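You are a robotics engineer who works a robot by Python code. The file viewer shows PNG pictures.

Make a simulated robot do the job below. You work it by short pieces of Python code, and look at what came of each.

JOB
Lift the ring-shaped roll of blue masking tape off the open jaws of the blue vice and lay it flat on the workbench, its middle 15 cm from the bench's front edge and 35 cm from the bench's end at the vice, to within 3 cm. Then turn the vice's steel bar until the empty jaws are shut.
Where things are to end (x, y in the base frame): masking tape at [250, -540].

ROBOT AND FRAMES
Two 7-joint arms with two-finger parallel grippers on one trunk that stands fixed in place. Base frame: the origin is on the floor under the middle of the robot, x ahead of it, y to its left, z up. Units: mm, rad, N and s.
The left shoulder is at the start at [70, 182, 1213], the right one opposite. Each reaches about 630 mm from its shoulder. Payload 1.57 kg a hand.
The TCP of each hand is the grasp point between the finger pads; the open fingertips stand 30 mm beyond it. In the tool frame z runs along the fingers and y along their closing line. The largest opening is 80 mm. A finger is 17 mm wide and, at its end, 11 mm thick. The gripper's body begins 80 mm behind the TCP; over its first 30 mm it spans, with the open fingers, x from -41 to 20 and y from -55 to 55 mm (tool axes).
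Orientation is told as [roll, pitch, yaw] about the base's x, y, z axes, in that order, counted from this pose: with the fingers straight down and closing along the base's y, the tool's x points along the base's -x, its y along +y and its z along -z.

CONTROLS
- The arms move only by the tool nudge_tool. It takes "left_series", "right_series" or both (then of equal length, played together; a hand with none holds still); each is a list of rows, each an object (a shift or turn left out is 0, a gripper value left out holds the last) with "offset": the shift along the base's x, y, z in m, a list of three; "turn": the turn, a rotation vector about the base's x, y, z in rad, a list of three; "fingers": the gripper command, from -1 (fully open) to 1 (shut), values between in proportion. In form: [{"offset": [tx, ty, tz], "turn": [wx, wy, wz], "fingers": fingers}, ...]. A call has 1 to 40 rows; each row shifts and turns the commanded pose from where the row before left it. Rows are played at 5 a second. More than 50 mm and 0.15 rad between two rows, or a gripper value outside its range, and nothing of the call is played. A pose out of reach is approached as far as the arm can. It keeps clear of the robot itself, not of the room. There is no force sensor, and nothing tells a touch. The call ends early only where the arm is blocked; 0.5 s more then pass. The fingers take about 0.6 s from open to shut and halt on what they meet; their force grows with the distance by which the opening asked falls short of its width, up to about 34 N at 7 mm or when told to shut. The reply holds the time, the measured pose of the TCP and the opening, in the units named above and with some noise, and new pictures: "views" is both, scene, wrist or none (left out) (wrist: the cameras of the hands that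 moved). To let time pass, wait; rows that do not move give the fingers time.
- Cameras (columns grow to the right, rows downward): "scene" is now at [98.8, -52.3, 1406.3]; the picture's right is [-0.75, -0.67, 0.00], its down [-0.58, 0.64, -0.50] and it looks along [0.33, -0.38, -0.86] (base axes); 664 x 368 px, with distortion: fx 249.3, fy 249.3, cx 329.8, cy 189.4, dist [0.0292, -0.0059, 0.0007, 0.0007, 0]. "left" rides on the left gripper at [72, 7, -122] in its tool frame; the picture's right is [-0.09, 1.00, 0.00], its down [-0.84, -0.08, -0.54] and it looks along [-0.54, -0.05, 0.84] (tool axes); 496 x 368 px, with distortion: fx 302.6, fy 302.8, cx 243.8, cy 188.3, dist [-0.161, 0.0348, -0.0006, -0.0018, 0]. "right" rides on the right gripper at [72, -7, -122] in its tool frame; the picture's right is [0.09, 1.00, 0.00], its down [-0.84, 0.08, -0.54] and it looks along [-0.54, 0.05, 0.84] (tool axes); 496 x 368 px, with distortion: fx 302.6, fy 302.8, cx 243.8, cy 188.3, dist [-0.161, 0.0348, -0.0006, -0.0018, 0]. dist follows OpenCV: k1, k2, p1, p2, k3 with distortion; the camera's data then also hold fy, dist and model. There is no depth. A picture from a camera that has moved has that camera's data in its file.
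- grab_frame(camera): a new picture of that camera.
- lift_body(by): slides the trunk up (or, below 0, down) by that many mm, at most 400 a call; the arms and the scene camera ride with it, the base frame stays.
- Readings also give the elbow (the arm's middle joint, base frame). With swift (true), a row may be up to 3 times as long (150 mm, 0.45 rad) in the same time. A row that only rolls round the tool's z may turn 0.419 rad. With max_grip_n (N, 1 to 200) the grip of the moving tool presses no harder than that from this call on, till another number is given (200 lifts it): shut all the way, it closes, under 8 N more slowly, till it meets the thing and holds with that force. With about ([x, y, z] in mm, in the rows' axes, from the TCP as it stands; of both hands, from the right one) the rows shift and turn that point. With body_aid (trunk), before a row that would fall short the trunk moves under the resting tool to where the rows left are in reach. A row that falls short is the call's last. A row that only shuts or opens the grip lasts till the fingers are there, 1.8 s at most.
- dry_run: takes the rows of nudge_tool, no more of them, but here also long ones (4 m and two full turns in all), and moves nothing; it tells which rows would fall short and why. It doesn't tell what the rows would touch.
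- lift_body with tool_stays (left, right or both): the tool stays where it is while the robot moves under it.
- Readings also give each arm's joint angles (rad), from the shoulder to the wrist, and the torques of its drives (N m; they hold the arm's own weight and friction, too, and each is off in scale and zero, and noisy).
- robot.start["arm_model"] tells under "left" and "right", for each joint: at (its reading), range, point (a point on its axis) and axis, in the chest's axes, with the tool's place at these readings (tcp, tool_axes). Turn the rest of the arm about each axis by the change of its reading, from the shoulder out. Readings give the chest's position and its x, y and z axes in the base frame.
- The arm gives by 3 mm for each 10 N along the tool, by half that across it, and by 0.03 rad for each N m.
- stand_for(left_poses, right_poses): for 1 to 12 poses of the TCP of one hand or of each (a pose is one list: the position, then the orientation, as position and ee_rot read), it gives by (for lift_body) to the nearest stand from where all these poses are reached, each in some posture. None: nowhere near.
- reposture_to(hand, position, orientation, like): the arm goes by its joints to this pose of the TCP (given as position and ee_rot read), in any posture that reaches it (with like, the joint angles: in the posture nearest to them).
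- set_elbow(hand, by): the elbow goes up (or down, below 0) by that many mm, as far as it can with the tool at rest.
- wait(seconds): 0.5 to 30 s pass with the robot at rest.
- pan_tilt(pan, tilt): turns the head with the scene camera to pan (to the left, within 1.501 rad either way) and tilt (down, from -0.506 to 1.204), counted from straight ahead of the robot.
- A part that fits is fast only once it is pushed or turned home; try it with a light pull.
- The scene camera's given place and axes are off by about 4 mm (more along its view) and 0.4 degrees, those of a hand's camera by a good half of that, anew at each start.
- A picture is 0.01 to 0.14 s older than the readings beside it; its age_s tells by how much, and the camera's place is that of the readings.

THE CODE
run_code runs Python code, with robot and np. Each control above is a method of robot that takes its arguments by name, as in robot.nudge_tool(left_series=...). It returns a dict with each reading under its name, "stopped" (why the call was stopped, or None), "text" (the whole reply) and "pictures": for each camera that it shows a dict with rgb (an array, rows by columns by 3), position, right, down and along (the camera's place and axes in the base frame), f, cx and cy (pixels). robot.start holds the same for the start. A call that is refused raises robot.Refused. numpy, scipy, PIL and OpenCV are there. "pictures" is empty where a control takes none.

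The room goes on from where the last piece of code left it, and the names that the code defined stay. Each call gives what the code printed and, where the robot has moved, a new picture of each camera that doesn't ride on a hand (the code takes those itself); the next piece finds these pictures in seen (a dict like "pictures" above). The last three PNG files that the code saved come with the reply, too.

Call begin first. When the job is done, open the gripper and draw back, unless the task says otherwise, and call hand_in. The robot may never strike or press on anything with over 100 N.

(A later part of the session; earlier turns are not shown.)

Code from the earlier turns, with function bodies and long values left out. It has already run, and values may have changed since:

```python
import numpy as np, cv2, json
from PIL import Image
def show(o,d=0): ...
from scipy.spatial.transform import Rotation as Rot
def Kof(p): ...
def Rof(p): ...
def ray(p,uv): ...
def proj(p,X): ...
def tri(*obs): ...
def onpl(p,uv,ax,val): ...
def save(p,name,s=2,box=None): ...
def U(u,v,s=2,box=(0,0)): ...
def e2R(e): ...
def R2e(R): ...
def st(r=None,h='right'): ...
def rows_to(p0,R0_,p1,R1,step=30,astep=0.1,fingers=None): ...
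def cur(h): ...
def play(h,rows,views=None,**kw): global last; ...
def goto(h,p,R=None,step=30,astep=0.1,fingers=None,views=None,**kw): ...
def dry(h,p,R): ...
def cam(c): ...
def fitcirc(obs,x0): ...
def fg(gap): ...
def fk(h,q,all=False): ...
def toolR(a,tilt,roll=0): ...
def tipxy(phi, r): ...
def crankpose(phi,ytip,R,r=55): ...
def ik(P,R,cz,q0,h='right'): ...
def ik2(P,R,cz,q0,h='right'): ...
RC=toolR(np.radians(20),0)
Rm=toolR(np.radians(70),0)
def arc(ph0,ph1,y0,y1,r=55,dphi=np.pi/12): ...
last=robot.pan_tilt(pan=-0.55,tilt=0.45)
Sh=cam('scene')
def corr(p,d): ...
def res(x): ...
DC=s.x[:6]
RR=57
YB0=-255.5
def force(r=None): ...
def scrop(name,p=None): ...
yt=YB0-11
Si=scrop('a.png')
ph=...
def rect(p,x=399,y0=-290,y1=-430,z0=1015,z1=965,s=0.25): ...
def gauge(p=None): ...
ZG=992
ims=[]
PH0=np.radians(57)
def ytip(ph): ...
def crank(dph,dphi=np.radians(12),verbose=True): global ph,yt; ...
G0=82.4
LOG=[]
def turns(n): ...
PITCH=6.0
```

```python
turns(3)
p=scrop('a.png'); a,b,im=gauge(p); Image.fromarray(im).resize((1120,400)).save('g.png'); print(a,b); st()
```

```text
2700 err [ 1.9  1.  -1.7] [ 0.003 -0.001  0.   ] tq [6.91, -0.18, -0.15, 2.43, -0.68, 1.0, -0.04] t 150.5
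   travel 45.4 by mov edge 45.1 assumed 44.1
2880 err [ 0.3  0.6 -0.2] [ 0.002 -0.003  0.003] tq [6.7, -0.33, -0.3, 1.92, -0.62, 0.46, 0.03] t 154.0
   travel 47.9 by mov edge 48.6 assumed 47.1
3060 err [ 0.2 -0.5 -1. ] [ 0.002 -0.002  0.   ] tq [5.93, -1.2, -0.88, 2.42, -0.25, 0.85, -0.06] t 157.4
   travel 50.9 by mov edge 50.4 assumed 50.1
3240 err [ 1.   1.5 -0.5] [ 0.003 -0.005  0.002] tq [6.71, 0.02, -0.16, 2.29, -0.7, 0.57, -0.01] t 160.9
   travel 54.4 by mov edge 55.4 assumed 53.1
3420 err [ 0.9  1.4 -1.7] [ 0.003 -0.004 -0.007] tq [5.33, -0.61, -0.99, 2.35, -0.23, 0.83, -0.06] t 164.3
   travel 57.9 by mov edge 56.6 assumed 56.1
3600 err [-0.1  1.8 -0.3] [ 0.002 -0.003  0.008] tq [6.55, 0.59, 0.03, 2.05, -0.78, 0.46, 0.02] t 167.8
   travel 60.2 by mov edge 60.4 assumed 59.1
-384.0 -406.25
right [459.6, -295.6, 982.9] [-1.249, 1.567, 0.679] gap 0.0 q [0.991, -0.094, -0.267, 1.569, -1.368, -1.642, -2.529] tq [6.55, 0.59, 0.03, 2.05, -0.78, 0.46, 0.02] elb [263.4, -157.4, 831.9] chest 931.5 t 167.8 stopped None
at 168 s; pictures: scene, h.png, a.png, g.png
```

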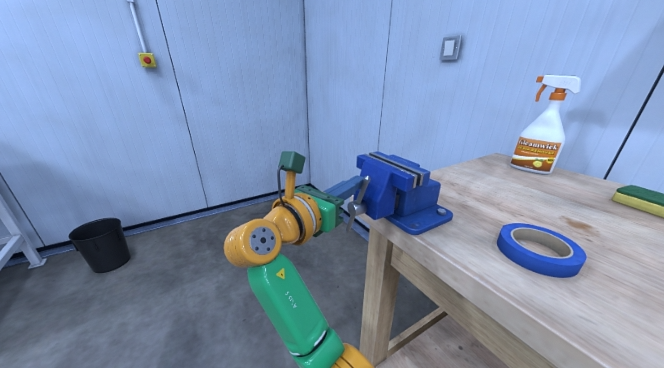

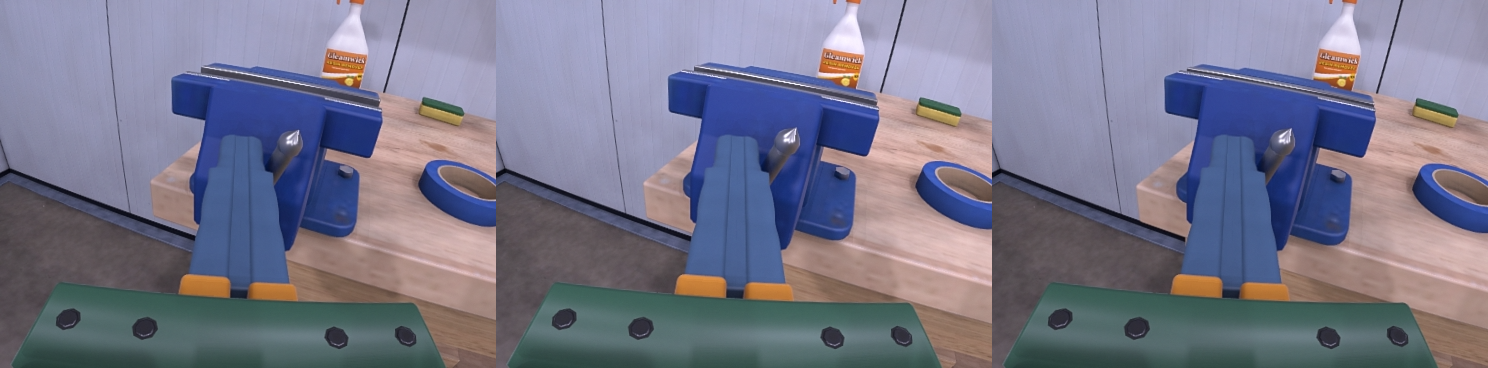

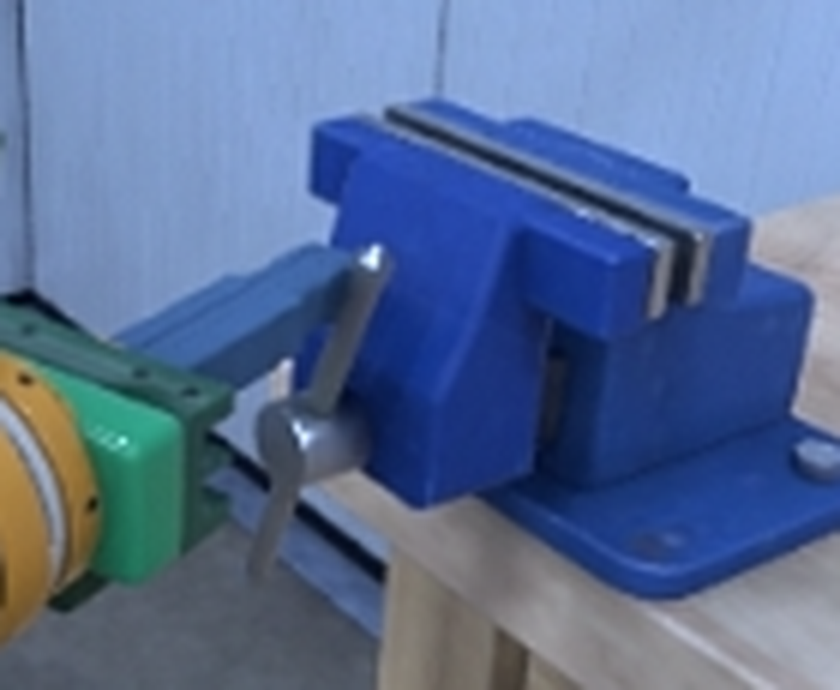

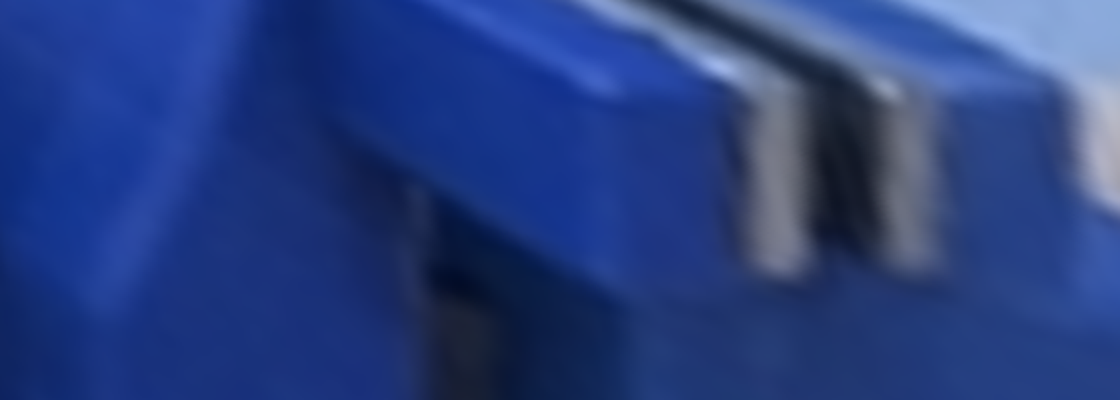

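```python
BASE=[]
W=1/np.array([.4,.4,.3,.3,.12,.12,.06])
def tang(ph): return np.array([-np.cos(ph),0,-np.sin(ph)])
for k in range(36):
    err=crank(np.radians(10),dphi=np.radians(10),verbose=False)
    J,tq=force(); rv=Rot.from_matrix(cur('right')[1]@RC.T).as_rotvec()
    BASE.append((ph,tq,err,rv,J))
    lag=-err@tang(ph)
    print(round(np.degrees(ph))%360,'lag',round(lag,1),rv.round(3),tq)
    if lag>4 or last['stopped']: print('HALT');break
p=scrop('a.png'); a,b,im=gauge(p); Image.fromarray(im).resize((1120,400)).save('g.png'); print(a,b); st()
```

```text
10 lag 1.1 [ 0.003 -0.003  0.003] [ 6.23  0.38 -0.24  2.22 -0.91  0.53 -0.04]
20 lag 0.7 [ 0.004 -0.003  0.003] [ 6.64 -0.19  0.    1.92 -0.63  0.63  0.03]
30 lag 1.6 [ 0.001 -0.001  0.004] [ 6.32 -0.6   0.08  1.81 -0.66  0.59  0.03]
40 lag 0.5 [ 0.001 -0.002  0.005] [ 5.96 -0.17  0.06  1.87 -0.66  0.56  0.02]
50 lag 0.3 [ 0.002 -0.001  0.002] [ 5.15  0.26 -0.05  2.23 -0.61  0.47 -0.06]
60 lag 0.9 [ 0.    -0.001  0.001] [ 5.76 -0.6  -0.05  1.71 -0.56  0.55  0.02]
70 lag 1.1 [ 0.    -0.001  0.001] [ 4.64 -0.03  0.08  1.48 -0.37  0.49  0.  ]
80 lag -0.5 [ 0.    -0.002  0.   ] [ 5.5  -0.44  0.08  1.79 -0.48  0.64 -0.05]
90 lag -0.8 [ 0.    -0.004  0.001] [ 5.32 -0.73  0.03  2.15 -0.47  0.47 -0.04]
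100 lag -2.1 [-0.    -0.001  0.001] [ 4.73 -0.84 -0.06  2.02 -0.41  0.27 -0.04]
110 lag -0.4 [-0.    -0.004  0.002] [ 4.16  0.1   0.28  1.66 -0.22  0.35 -0.02]
120 lag -2.9 [-0.    -0.001  0.   ] [ 4.86 -0.85 -0.14  2.33 -0.26  0.37 -0.06]
130 lag -1.3 [-0.    -0.002  0.001] [ 4.22 -0.94 -0.28  2.37 -0.17  0.37 -0.07]
140 lag -1.0 [ 0.    -0.001  0.   ] [ 4.38 -0.39 -0.12  2.37 -0.17  0.45 -0.08]
150 lag -0.5 [ 0.001 -0.001 -0.001] [ 4.8   0.3  -0.05  2.62 -0.36  0.6  -0.06]
160 lag -0.1 [ 0.002 -0.001  0.   ] [ 6.15 -0.14  0.01  2.18 -0.44  0.78  0.01]
170 lag -0.8 [ 0.    -0.001 -0.003] [ 5.83 -1.14 -0.83  1.9  -0.17  0.61 -0.01]
180 lag -0.9 [ 0.001 -0.    -0.001] [ 5.25 -0.21 -0.76  2.63 -0.29  0.77 -0.06]
190 lag -0.6 [ 0.002 -0.001  0.   ] [ 5.65 -0.06 -0.76  2.83 -0.47  0.77 -0.05]
200 lag -0.5 [ 0.003 -0.002 -0.001] [ 6.39  0.17 -0.26  2.75 -0.51  0.86 -0.05]
210 lag -0.5 [ 0.005 -0.002 -0.001] [ 6.97 -1.16 -1.32  2.68 -0.49  0.91 -0.02]
220 lag -0.1 [ 0.005 -0.002 -0.002] [ 6.49 -0.08 -0.82  2.99 -0.59  0.79 -0.04]
230 lag 0.3 [-0.     0.     0.001] [ 6.57  0.32 -0.72  3.13 -0.73  0.52 -0.04]
240 lag -0.1 [ 0.003 -0.    -0.001] [ 6.66 -0.32 -0.96  3.13 -0.73  0.83 -0.05]
250 lag -1.2 [ 0.004 -0.001  0.   ] [ 7.15  0.21 -0.49  3.2  -0.78  0.46  0.01]
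260 lag 0.6 [ 0.003 -0.001  0.002] [ 6.83 -0.75 -0.66  3.17 -0.86  0.49  0.04]
270 lag -1.3 [ 0.003 -0.001  0.001] [ 7.89  0.21 -0.68  2.86 -0.82  0.74  0.05]
280 lag -0.5 [ 0.004 -0.002  0.   ] [ 7.53  0.01 -0.72  2.75 -0.85  0.72  0.03]
290 lag 0.7 [ 0.004 -0.002  0.   ] [ 6.85 -0.45 -0.75  2.58 -0.9   0.36  0.04]
300 lag -0.1 [ 0.005 -0.001  0.   ] [ 8.25  0.63 -0.63  2.86 -1.13  0.83  0.02]
310 lag -0.3 [ 0.004 -0.003  0.002] [ 7.49  0.53 -0.26  2.45 -0.88  0.52  0.02]
320 lag 1.8 [ 0.003 -0.001  0.   ] [ 7.79  0.79 -0.18  2.75 -1.04  0.74  0.01]
330 lag 1.8 [ 0.004 -0.001  0.003] [ 7.63  0.44 -0.37  2.62 -1.01  0.75  0.03]
340 lag -0.3 [ 0.003 -0.002  0.001] [ 7.31  0.2  -0.15  2.52 -0.88  0.71  0.  ]
350 lag 0.2 [ 0.005 -0.002  0.003] [ 7.25  0.54 -0.02  2.55 -0.97  0.71 -0.01]
0 lag 0.8 [ 0.003 -0.003  0.004] [ 7.09  0.27 -0.08  2.34 -0.97  0.59  0.02]
-391.5 -407.5
right [460.5, -302.9, 982.0] [-1.128, 1.567, 0.796] gap 0.0 q [0.998, -0.056, -0.274, 1.581, -1.33, -1.653, -2.536] tq [7.09, 0.27, -0.08, 2.34, -0.97, 0.59, 0.02] elb [265.6, -162.6, 829.5] chest 929.3 t 190.6 stopped None
at 191 s; pictures: scene, a.png, g.png
```

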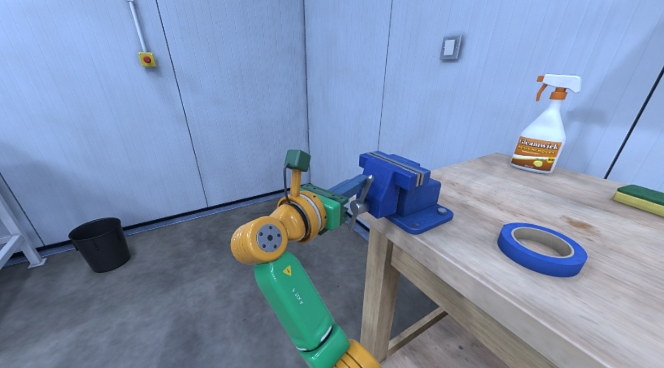

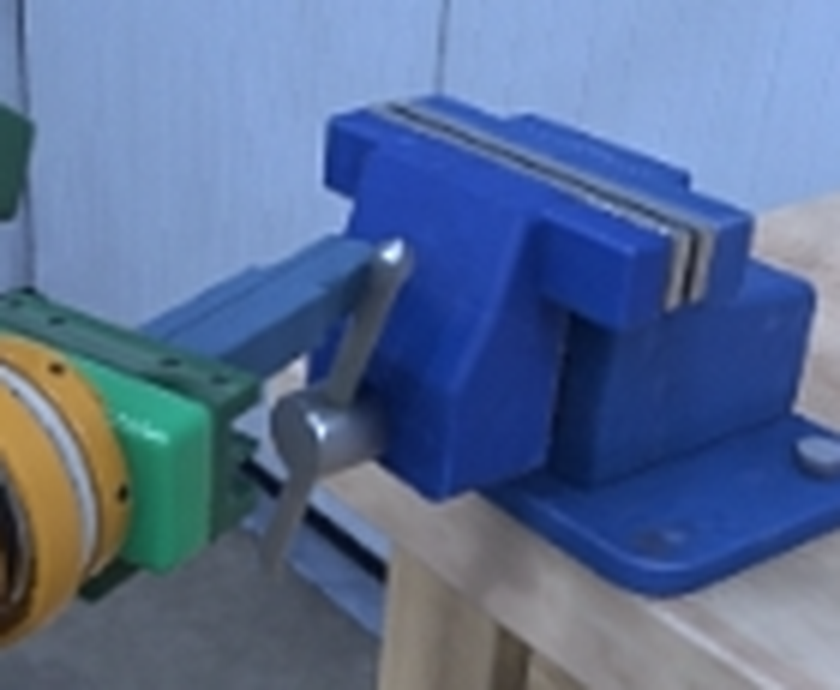

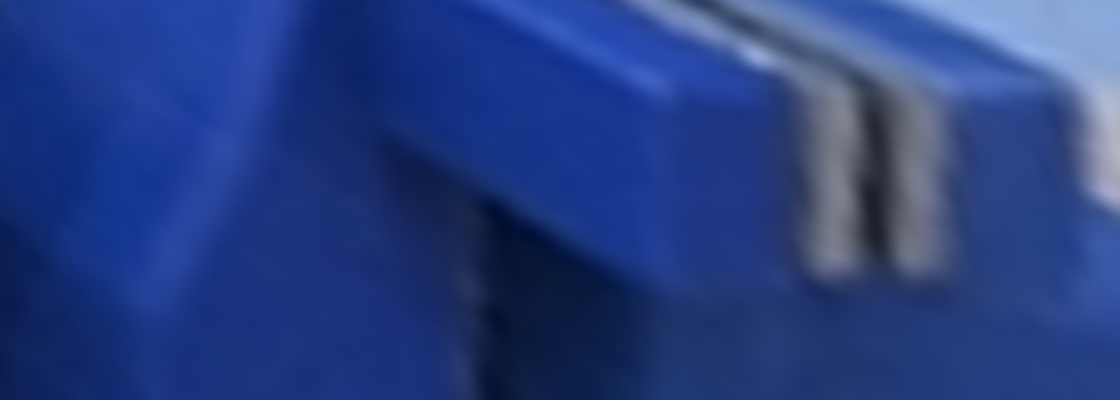

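```python
bp=np.array([b[0] for b in BASE])%(2*np.pi);bt=np.array([b[1] for b in BASE])
def four(p): p=np.atleast_1d(p);return np.c_[np.ones_like(p),np.cos(p),np.sin(p),np.cos(2*p),np.sin(2*p)]
CF=np.linalg.lstsq(four(bp),bt,rcond=None)[0];SD=(bt-four(bp)@CF).std(0);print(SD.round(2))
def extra():
    J,tq=force();d=tq-(four(ph)@CF)[0]
    F=np.linalg.lstsq(J/SD[:,None],d/SD,rcond=None)[0];return F
out=[]
for k in range(100):
    err=crank(np.radians(3),dphi=np.radians(3),verbose=False)
    F=extra();ft=F@tang(ph);lag=-err@tang(ph)
    out.append(f'{round(np.degrees(ph))%360}:{ft:.0f}/{lag:.0f}')
    if abs(ft)>7 or np.linalg.norm(F)>12 or lag>4.5 or last['stopped']: print('HALT',F.round(1),err.round(1));break
print(' '.join(out))
p=scrop('a.png'); a,b,im=gauge(p); Image.fromarray(im).resize((1120,400)).save('g.png'); print(a,b); st()
save(cam('right'),'c.png',2)
```

```text
[0.4  0.4  0.19 0.22 0.08 0.12 0.03]
HALT [ -4.    0.3 -13.5] [0.6 0.1 3.4]
3:1/1 6:1/2 9:1/3 12:0/1 15:1/1 18:0/2 21:0/1 24:0/1 27:-0/1 30:-0/1 33:-0/1 36:1/2 39:-1/1 42:0/1 45:-1/1 48:-0/-0 51:0/-1 54:1/1 57:0/-0 60:0/-0 63:0/-0 66:0/2 69:-1/-1 72:-0/1 75:-0/-0 78:4/1 81:14/3
-391.5 -406.0
right [404.0, -304.6, 938.5] [-2.746, 1.557, -0.821] gap 0.0 q [0.691, -0.003, -0.333, 1.97, -1.395, -1.696, -2.606] tq [0.09, -1.07, 1.54, 0.28, 0.37, -2.69, 0.05] elb [221.0, -173.8, 776.6] chest 929.1 t 205.7 stopped None
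at 206 s; pictures: scene, a.png, g.png, c.png
```

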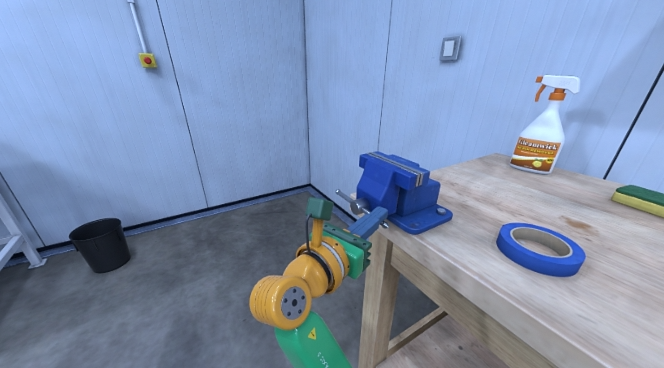

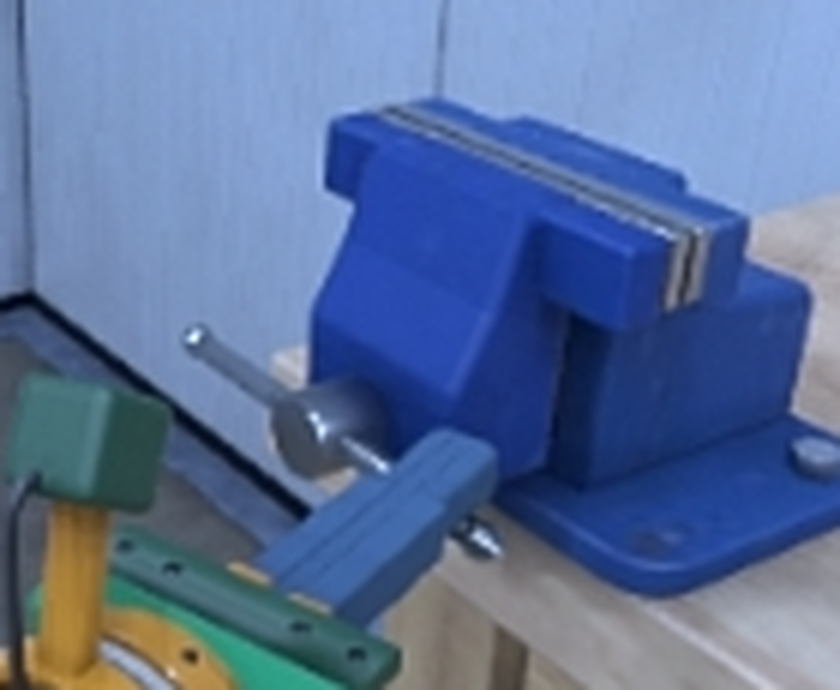

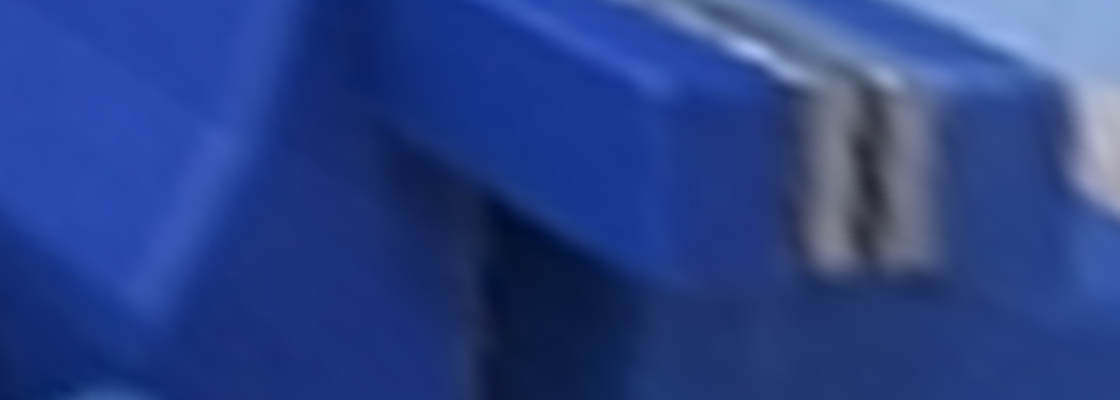

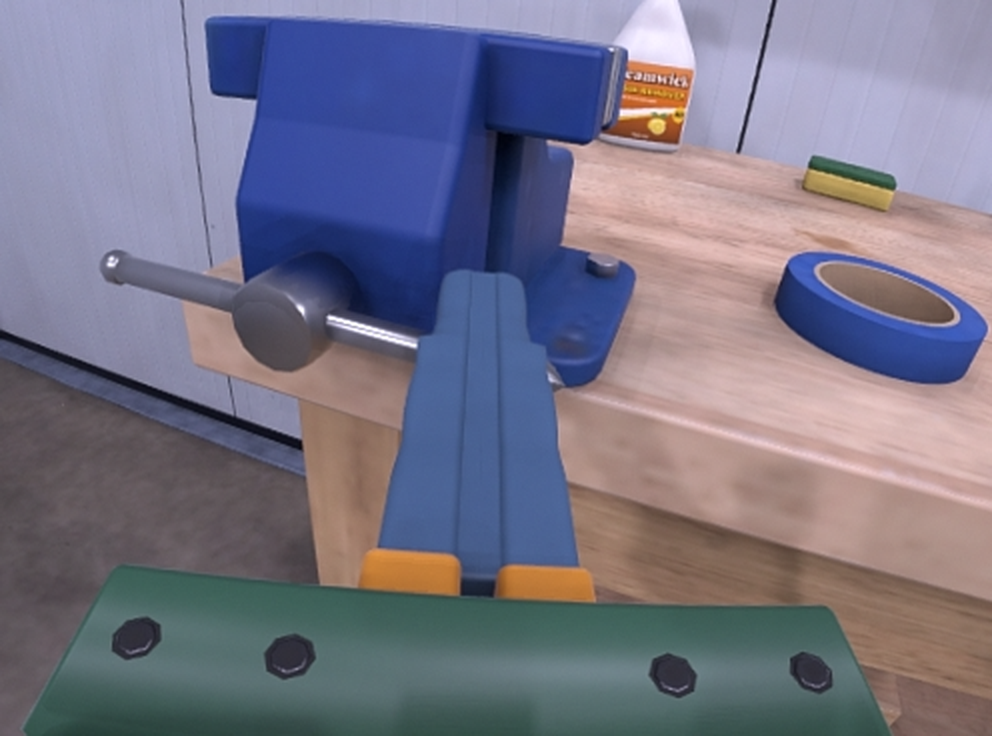

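```python
PH_STOP=ph; YT_STOP=yt
play('right',arc(ph,ph-np.radians(18),yt,yt,RR,np.radians(6))); st()
P1=crankpose(ph-np.radians(18),yt+60,RC,RR)
goto('right',P1,RC,step=12)
Rj=cam('right'); save(Rj,'a.png',2)
if abs(cur('right')[0][1]-P1[1])<6:
    last=robot.lift_body(by=220); st()
Rv=toolR(np.radians(80),np.radians(25))
dry('right',[450,-392,1120],Rv)
```

```text
right [409.3, -305.9, 951.4] [-0.377, 1.567, 1.544] gap 0.0 q [0.764, -0.024, -0.318, 1.932, -1.389, -1.707, -2.649] tq [4.97, 0.1, -0.45, 2.28, -0.39, 0.83, 0.03] elb [237.4, -169.3, 784.8] chest 930.3 t 206.7 stopped None
right [407.3, -243.7, 953.1] [-2.473, 1.561, -0.555] gap 0.0 q [0.789, -0.202, -0.452, 1.796, -1.573, -1.778, -2.59] tq [5.56, -0.76, -0.04, 2.08, -0.37, 0.8, -0.07] elb [235.2, -127.8, 794.5] chest 930.2 t 208.3 stopped None
right [409.1, -243.5, 1172.3] [-2.387, 1.563, -0.469] gap 0.0 q [0.784, -0.213, -0.44, 1.796, -1.581, -1.765, -2.592] tq [5.96, -1.54, -0.52, 1.79, -0.48, 0.76, -0.06] elb [233.6, -126.8, 1015.6] chest 1149.6 t 211.6 stopped None
every row is in reach
at 212 s; pictures: scene, a.png
```

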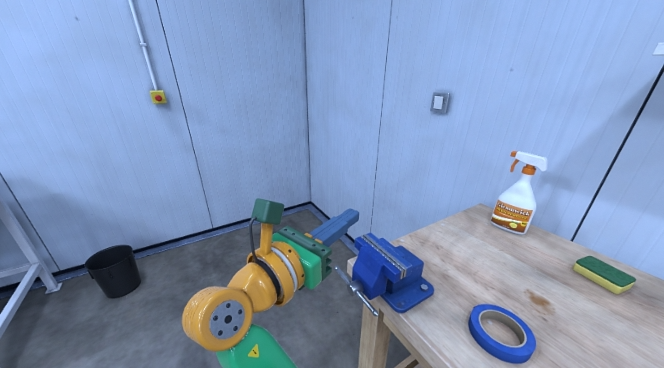

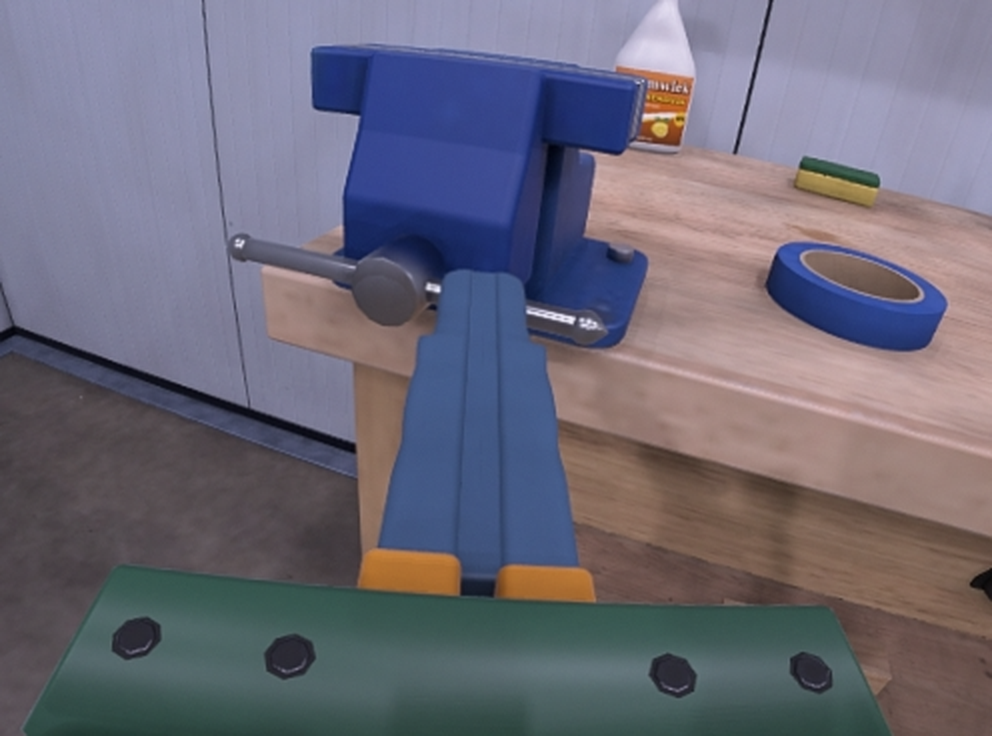

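```python
Rv=toolR(np.radians(85),np.radians(20))
P=np.array([340,-397,1172.])-Rv@np.array([72,-7,-122.]);print(P)
r=dry('right',P+[0,0,60],Rv)
if 'every row' in r['text']:
    goto('right',P+[0,0,60],Rv,fingers=-1)
    Rk=cam('right'); save(Rk,'a.png',2)
```

```text
[ 429.06441717 -411.81886569 1062.61567382]
every row is in reach
right [427.3, -412.1, 1122.3] [0.006, 1.219, 3.062] gap 79.9 q [-0.131, 1.1, 0.792, 1.972, 1.129, -1.094, -3.018] tq [2.66, 4.78, 2.78, 1.22, -0.08, 0.81, -0.01] elb [73.8, -383.8, 1065.2] chest 1152.4 t 215.1 stopped None
at 215 s; pictures: scene, a.png
```

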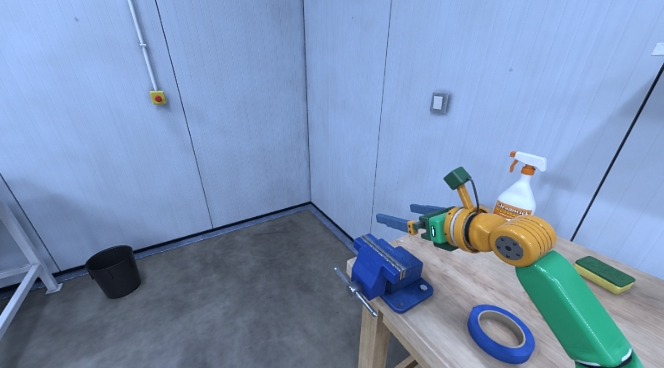

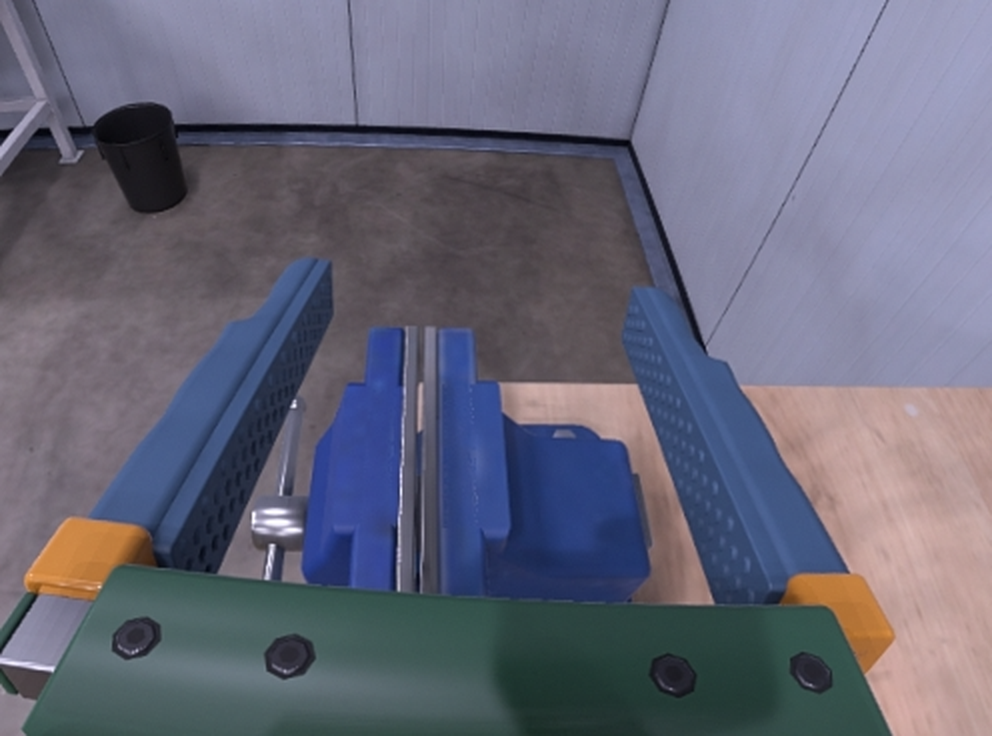

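```python
Rv2=toolR(np.radians(85),np.radians(24),0.1)
P=np.array([325,-397,1160.])-Rv2@np.array([72,-7,-122.]);print(P)
r=dry('right',P,Rv2)
if 'every row' in r['text']:
    goto('right',P,Rv2,step=15)
    Rl=cam('right'); save(Rl,'a.png',2); save(Rl,'b.png',7,(170,110,290,280))
    print(Rl['position'])
```

```text
[ 406.73685582 -403.9272197  1044.29304244]
every row is in reach
right [407.4, -404.1, 1044.9] [-0.231, 1.144, 2.806] gap 79.9 q [-0.436, 0.934, 0.845, 2.08, 1.068, -0.934, -2.944] tq [2.29, 4.78, 2.79, 1.8, -0.06, 0.77, 0.0] elb [31.2, -372.2, 1037.9] chest 1150.4 t 217.2 stopped None
[ 325.9 -397.1 1160.6]
at 217 s; pictures: scene, a.png, b.png
```

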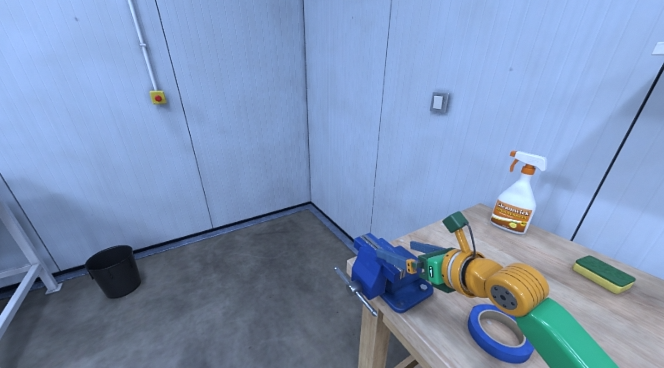

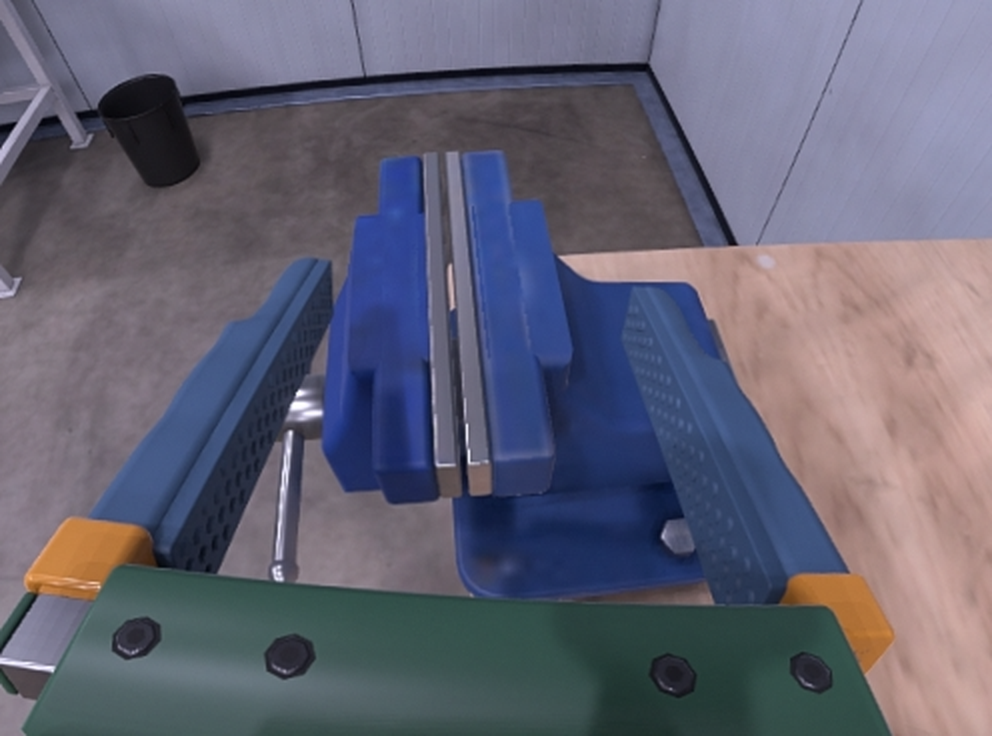

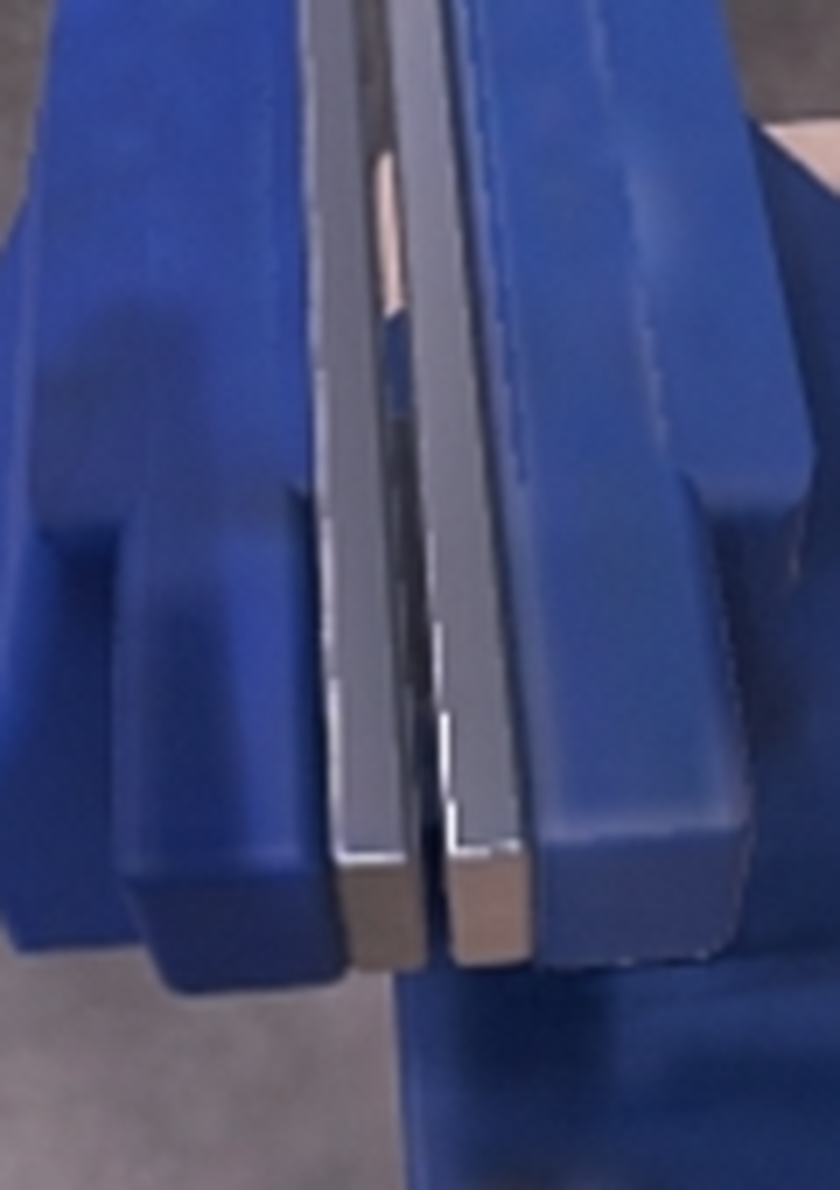

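```python
cj,cl,ck=corr(Rj,DC),corr(Rl,DC),corr(Rk,DC)
n=tri((cj,U(590,324)),(cl,U(285,570)));f=tri((cj,U(240,247)),(ck,U(297,405)));print(n,f,np.degrees(np.arctan2(n[0][2]-f[0][2],f[0][0]-n[0][0])))
for uv in [(342,965),(424,965),(453,962),(530,960)]: print(onpl(cl,U(*uv,7,(170,110)),0,399.5))
goto('right',cur('right')[0]+[20,-5,90],Rv,step=20)
Pb=P1+[0,0,220]
r=dry('right',Pb,RC)
if 'every row' in r['text']: goto('right',Pb,RC,fingers=1)
```

```text
(array([ 395.1, -323.5,  926.9]), [1.2, 1.2]) (array([ 546.2, -322.8,  925.6]), [0.2, 0.2]) 0.49293630463667193
[ 399.5 -388.2  983.8]
[ 399.5 -395.4  982.2]
[ 399.5 -398.   982.4]
[ 399.5 -404.9  981.3]
right [427.3, -407.9, 1135.6] [0.009, 1.214, 3.057] gap 79.9 q [-0.318, 1.222, 0.906, 1.979, 1.175, -1.019, -2.911] tq [2.46, 4.43, 2.89, 1.11, -0.24, 0.9, 0.01] elb [66.7, -392.4, 1087.7] chest 1150.4 t 218.8 stopped None
right hand would fall short: row 6, 7, 8 (row 6: joint 2, 6 at its end (1 is at the shoulder); short by 6.0 mm and 0.035 rad; another posture of the arm reaches the last pose; with body_aid the robot looks for a place from which the rows are in reach)
at 219 s; pictures: scene
```

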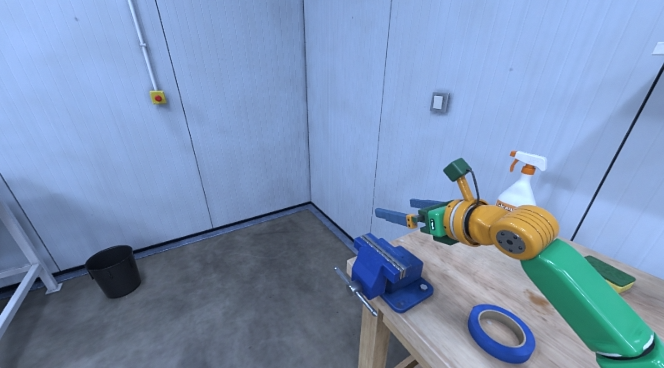

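```python
Pm2=np.array([600,-200,1185.])
p0,R0_=cur('right')
rows=rows_to(p0,R0_,Pm2,Rm,50,.15)+rows_to(Pm2,Rm,Pb,RC,50,.15)
print(robot.dry_run(right_series=rows)['text'])
r=dry('right',Pm2,Rm)
if 'every row' in r['text']:
    goto('right',Pm2,Rm,fingers=1)
    dry('right',Pb,RC)
```

```text
every row is in reach
every row is in reach
right [590.7, -212.9, 1181.6] [0.169, 1.555, 2.983] gap 0.0 q [-1.157, 2.548, 1.124, 1.606, 0.283, -1.232, -1.36] tq [6.84, 0.14, 2.91, -0.88, -0.82, -0.16, -0.02] elb [250.0, -285.9, 1219.1] chest 1151.4 t 221.8 stopped None
right hand would fall short: row 1, 2, 3, 4, 5, 6 (row 1: joint 1, 2 at its end (1 is at the shoulder); short by 9.0 mm and 0.052 rad; another posture of the arm reaches the last pose; with body_aid the robot looks for a place from which the rows are in reach)
at 222 s; pictures: scene
```

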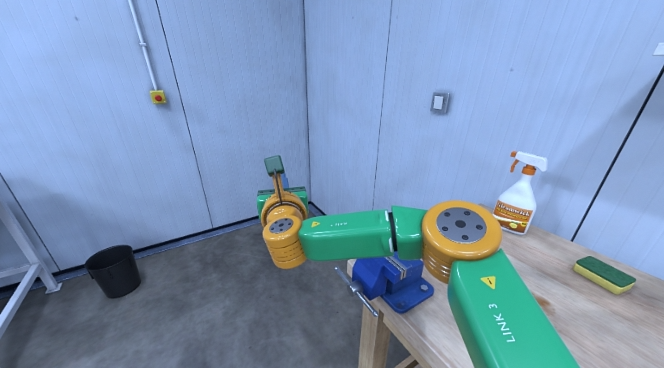

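```python
last=robot.lift_body(by=110); st()
cz=last['chest position'][2]
Pm3=np.array([600,-150,cz+35])
try:
    last=robot.reposture_to(hand='right',position=[float(v) for v in Pm3],orientation=[float(v) for v in R2e(Rm)],like=[1.011,-0.079,-0.386,1.433,-0.667,-1.143,-2.48]); st()
except robot.Refused as ex: print('refused',ex)
```

```text
right [593.3, -212.7, 1290.5] [0.176, 1.552, 2.99] gap 0.0 q [-1.148, 2.55, 1.122, 1.602, 0.291, -1.227, -1.365] tq [7.26, 0.22, 3.16, -0.7, -0.71, -0.26, -0.04] elb [251.4, -288.4, 1328.8] chest 1258.0 t 223.8 stopped None
right [599.4, -149.4, 1293.3] [0.264, 1.571, 3.056] gap 0.0 q [1.836, 0.363, -1.812, 1.431, 0.243, -1.379, -1.463] tq [7.34, 0.43, 3.08, -0.64, -0.77, -0.13, -0.06] elb [276.3, -241.3, 1311.3] chest 1258.8 t 229.2 stopped None
at 229 s; pictures: scene
```

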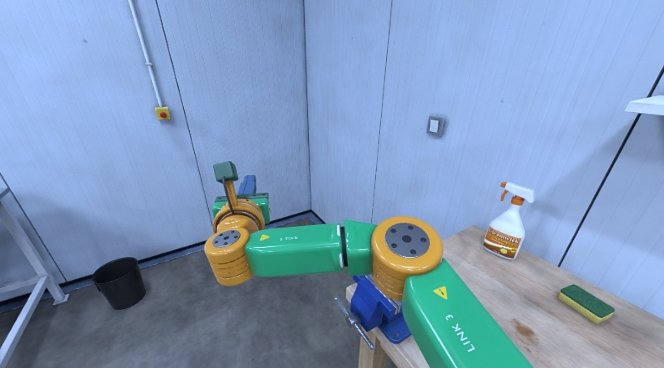

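```python
last=robot.set_elbow(hand='right',by=-155); st()
cz=last['chest position'][2]; dz=cz-931
Pb=P1+[0,0,dz]
r=dry('right',Pb,RC)
if 'every row' in r['text']:
    goto('right',Pb,RC)
    if np.linalg.norm(cur('right')[0]-Pb)<5 and last['right_elbow'][2]<cz-80:
        last=robot.lift_body(by=float(-dz)); st()
        save(cam('right'),'a.png',2)
```

```text
right [599.3, -149.2, 1293.1] [0.59, 1.57, -2.901] gap 0.0 q [0.969, -0.234, -0.188, 1.435, -0.78, -1.031, -2.637] tq [6.39, -0.32, -0.73, 2.87, -0.39, 0.81, -0.01] elb [257.3, -126.2, 1156.1] chest 1259.6 t 231.2 stopped None
every row is in reach
right [408.6, -245.0, 1280.3] [2.918, 1.568, -1.441] gap 0.0 q [0.801, -0.154, -0.487, 1.801, -1.527, -1.827, -2.588] tq [5.85, -1.45, -0.22, 1.47, -0.52, 0.69, 0.02] elb [238.2, -140.2, 1125.3] chest 1260.8 t 233.4 stopped None
right [409.9, -246.2, 950.8] [-2.77, 1.568, -0.849] gap 0.0 q [0.794, -0.171, -0.468, 1.796, -1.543, -1.805, -2.587] tq [5.03, -0.48, -0.38, 1.74, -0.45, 0.8, 0.05] elb [235.9, -137.5, 796.9] chest 931.8 t 237.8 stopped None
at 238 s; pictures: scene, a.png
```

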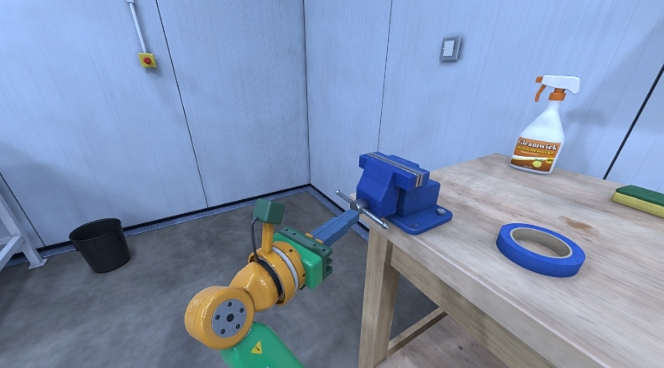

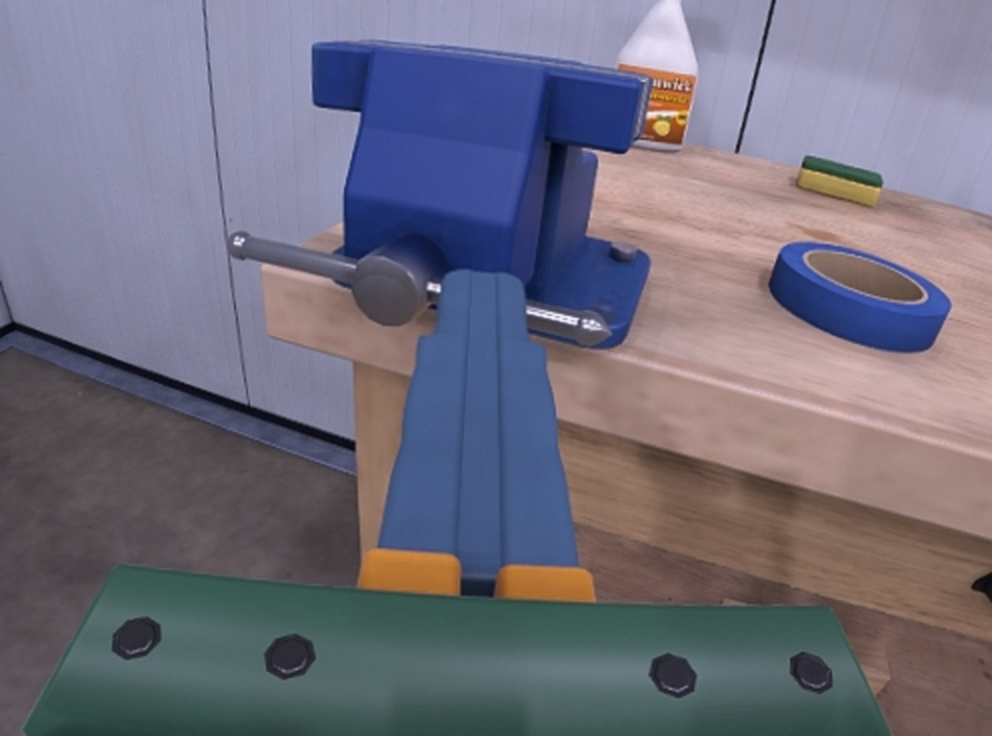

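```python
ph=PH_STOP-np.radians(18); yt=ytip(ph)-1; YB0-=1
goto('right',crankpose(ph,yt+25,RC,RR),RC,step=12)
goto('right',crankpose(ph,yt,RC,RR),RC,step=8)
crank(np.radians(9),dphi=np.radians(3)); print(extra().round(1))
ims=[cam('right')]; sc=[cam('scene')]
for k in range(12):
    err=crank(np.radians(1.5),verbose=False)
    F=extra();print(round(np.degrees(ph)%360,1),'F',F.round(1),'pos',last['right_position'],'err',err.round(1),Rot.from_matrix(cur('right')[1]@RC.T).as_rotvec().round(3))
    if np.linalg.norm(F)>27 or last['stopped']: break
ims.append(cam('right')); sc.append(cam('scene'))
save(ims[0],'a.png',2); save(ims[1],'b.png',2)
Image.fromarray(np.hstack([np.array(Image.fromarray(p['rgb'][140:240,320:440]).resize((720,600),Image.LANCZOS)) for p in sc])).save('c.png')
```

```text
right [409.9, -279.6, 950.9] [-2.954, 1.567, -1.035] gap 0.0 q [0.766, -0.089, -0.386, 1.887, -1.466, -1.742, -2.621] tq [5.11, 0.05, -0.45, 1.6, -0.41, 0.76, 0.05] elb [239.7, -152.7, 789.4] chest 931.8 t 239.6 stopped None
right [408.0, -305.1, 953.8] [0.884, 1.566, 2.803] gap 0.0 q [0.752, -0.031, -0.314, 1.943, -1.396, -1.7, -2.658] tq [5.37, -0.16, -0.57, 1.59, -0.49, 0.73, 0.04] elb [234.0, -167.9, 788.5] chest 931.8 t 240.7 stopped None
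4032 err [-0.8  0.4  2.9] [0.001 0.005 0.   ] tq [5.33, -0.56, -0.27, 1.74, -0.43, 0.77, -0.02] t 241.9
[0.8 0.4 1.1]
73.5 F [ 1.3 -0.7  1.3] pos [403.8, -304.1, 944.0] err [-1.3  1.5  1.6] [0.001 0.004 0.002]
75.0 F [ 0.8 -0.3  1.2] pos [404.5, -305.2, 942.2] err [-0.2  0.4  1.2] [0.001 0.006 0.003]
76.5 F [ 0.8 -0.1  1.3] pos [404.6, -306.1, 940.9] err [ 0.3 -0.5  1.4] [0.001 0.006 0.   ]
78.0 F [ 0.9 -0.7 -0.6] pos [403.9, -306.5, 939.5] err [-0.1 -0.8  1.4] [-0.     0.006  0.   ]
79.5 F [-1.4  2.  -5.8] pos [403.7, -306.4, 939.5] err [ 0.  -0.7  2.9] [-0.003  0.003  0.002]
81.0 F [ -3.    3.6 -11.7] pos [403.6, -306.3, 939.3] err [ 0.2 -0.6  4.2] [-0.01  -0.001  0.002]
82.5 F [ -3.5   3.6 -14.6] pos [403.6, -306.2, 939.2] err [ 0.4 -0.5  5.6] [-0.013 -0.002  0.002]
84.0 F [ -3.9   3.7 -17.5] pos [403.6, -306.2, 939.2] err [ 0.5 -0.4  7. ] [-0.015 -0.003  0.004]
85.5 F [ -5.7   4.8 -23.3] pos [403.5, -306.2, 939.0] err [ 0.6 -0.4  8.3] [-0.02  -0.007  0.003]
87.0 F [ -7.8   2.8 -29.2] pos [403.5, -306.5, 939.2] err [ 0.7 -0.7 10. ] [-0.027 -0.01   0.007]
at 246 s; pictures: scene, a.png, b.png, c.png
```

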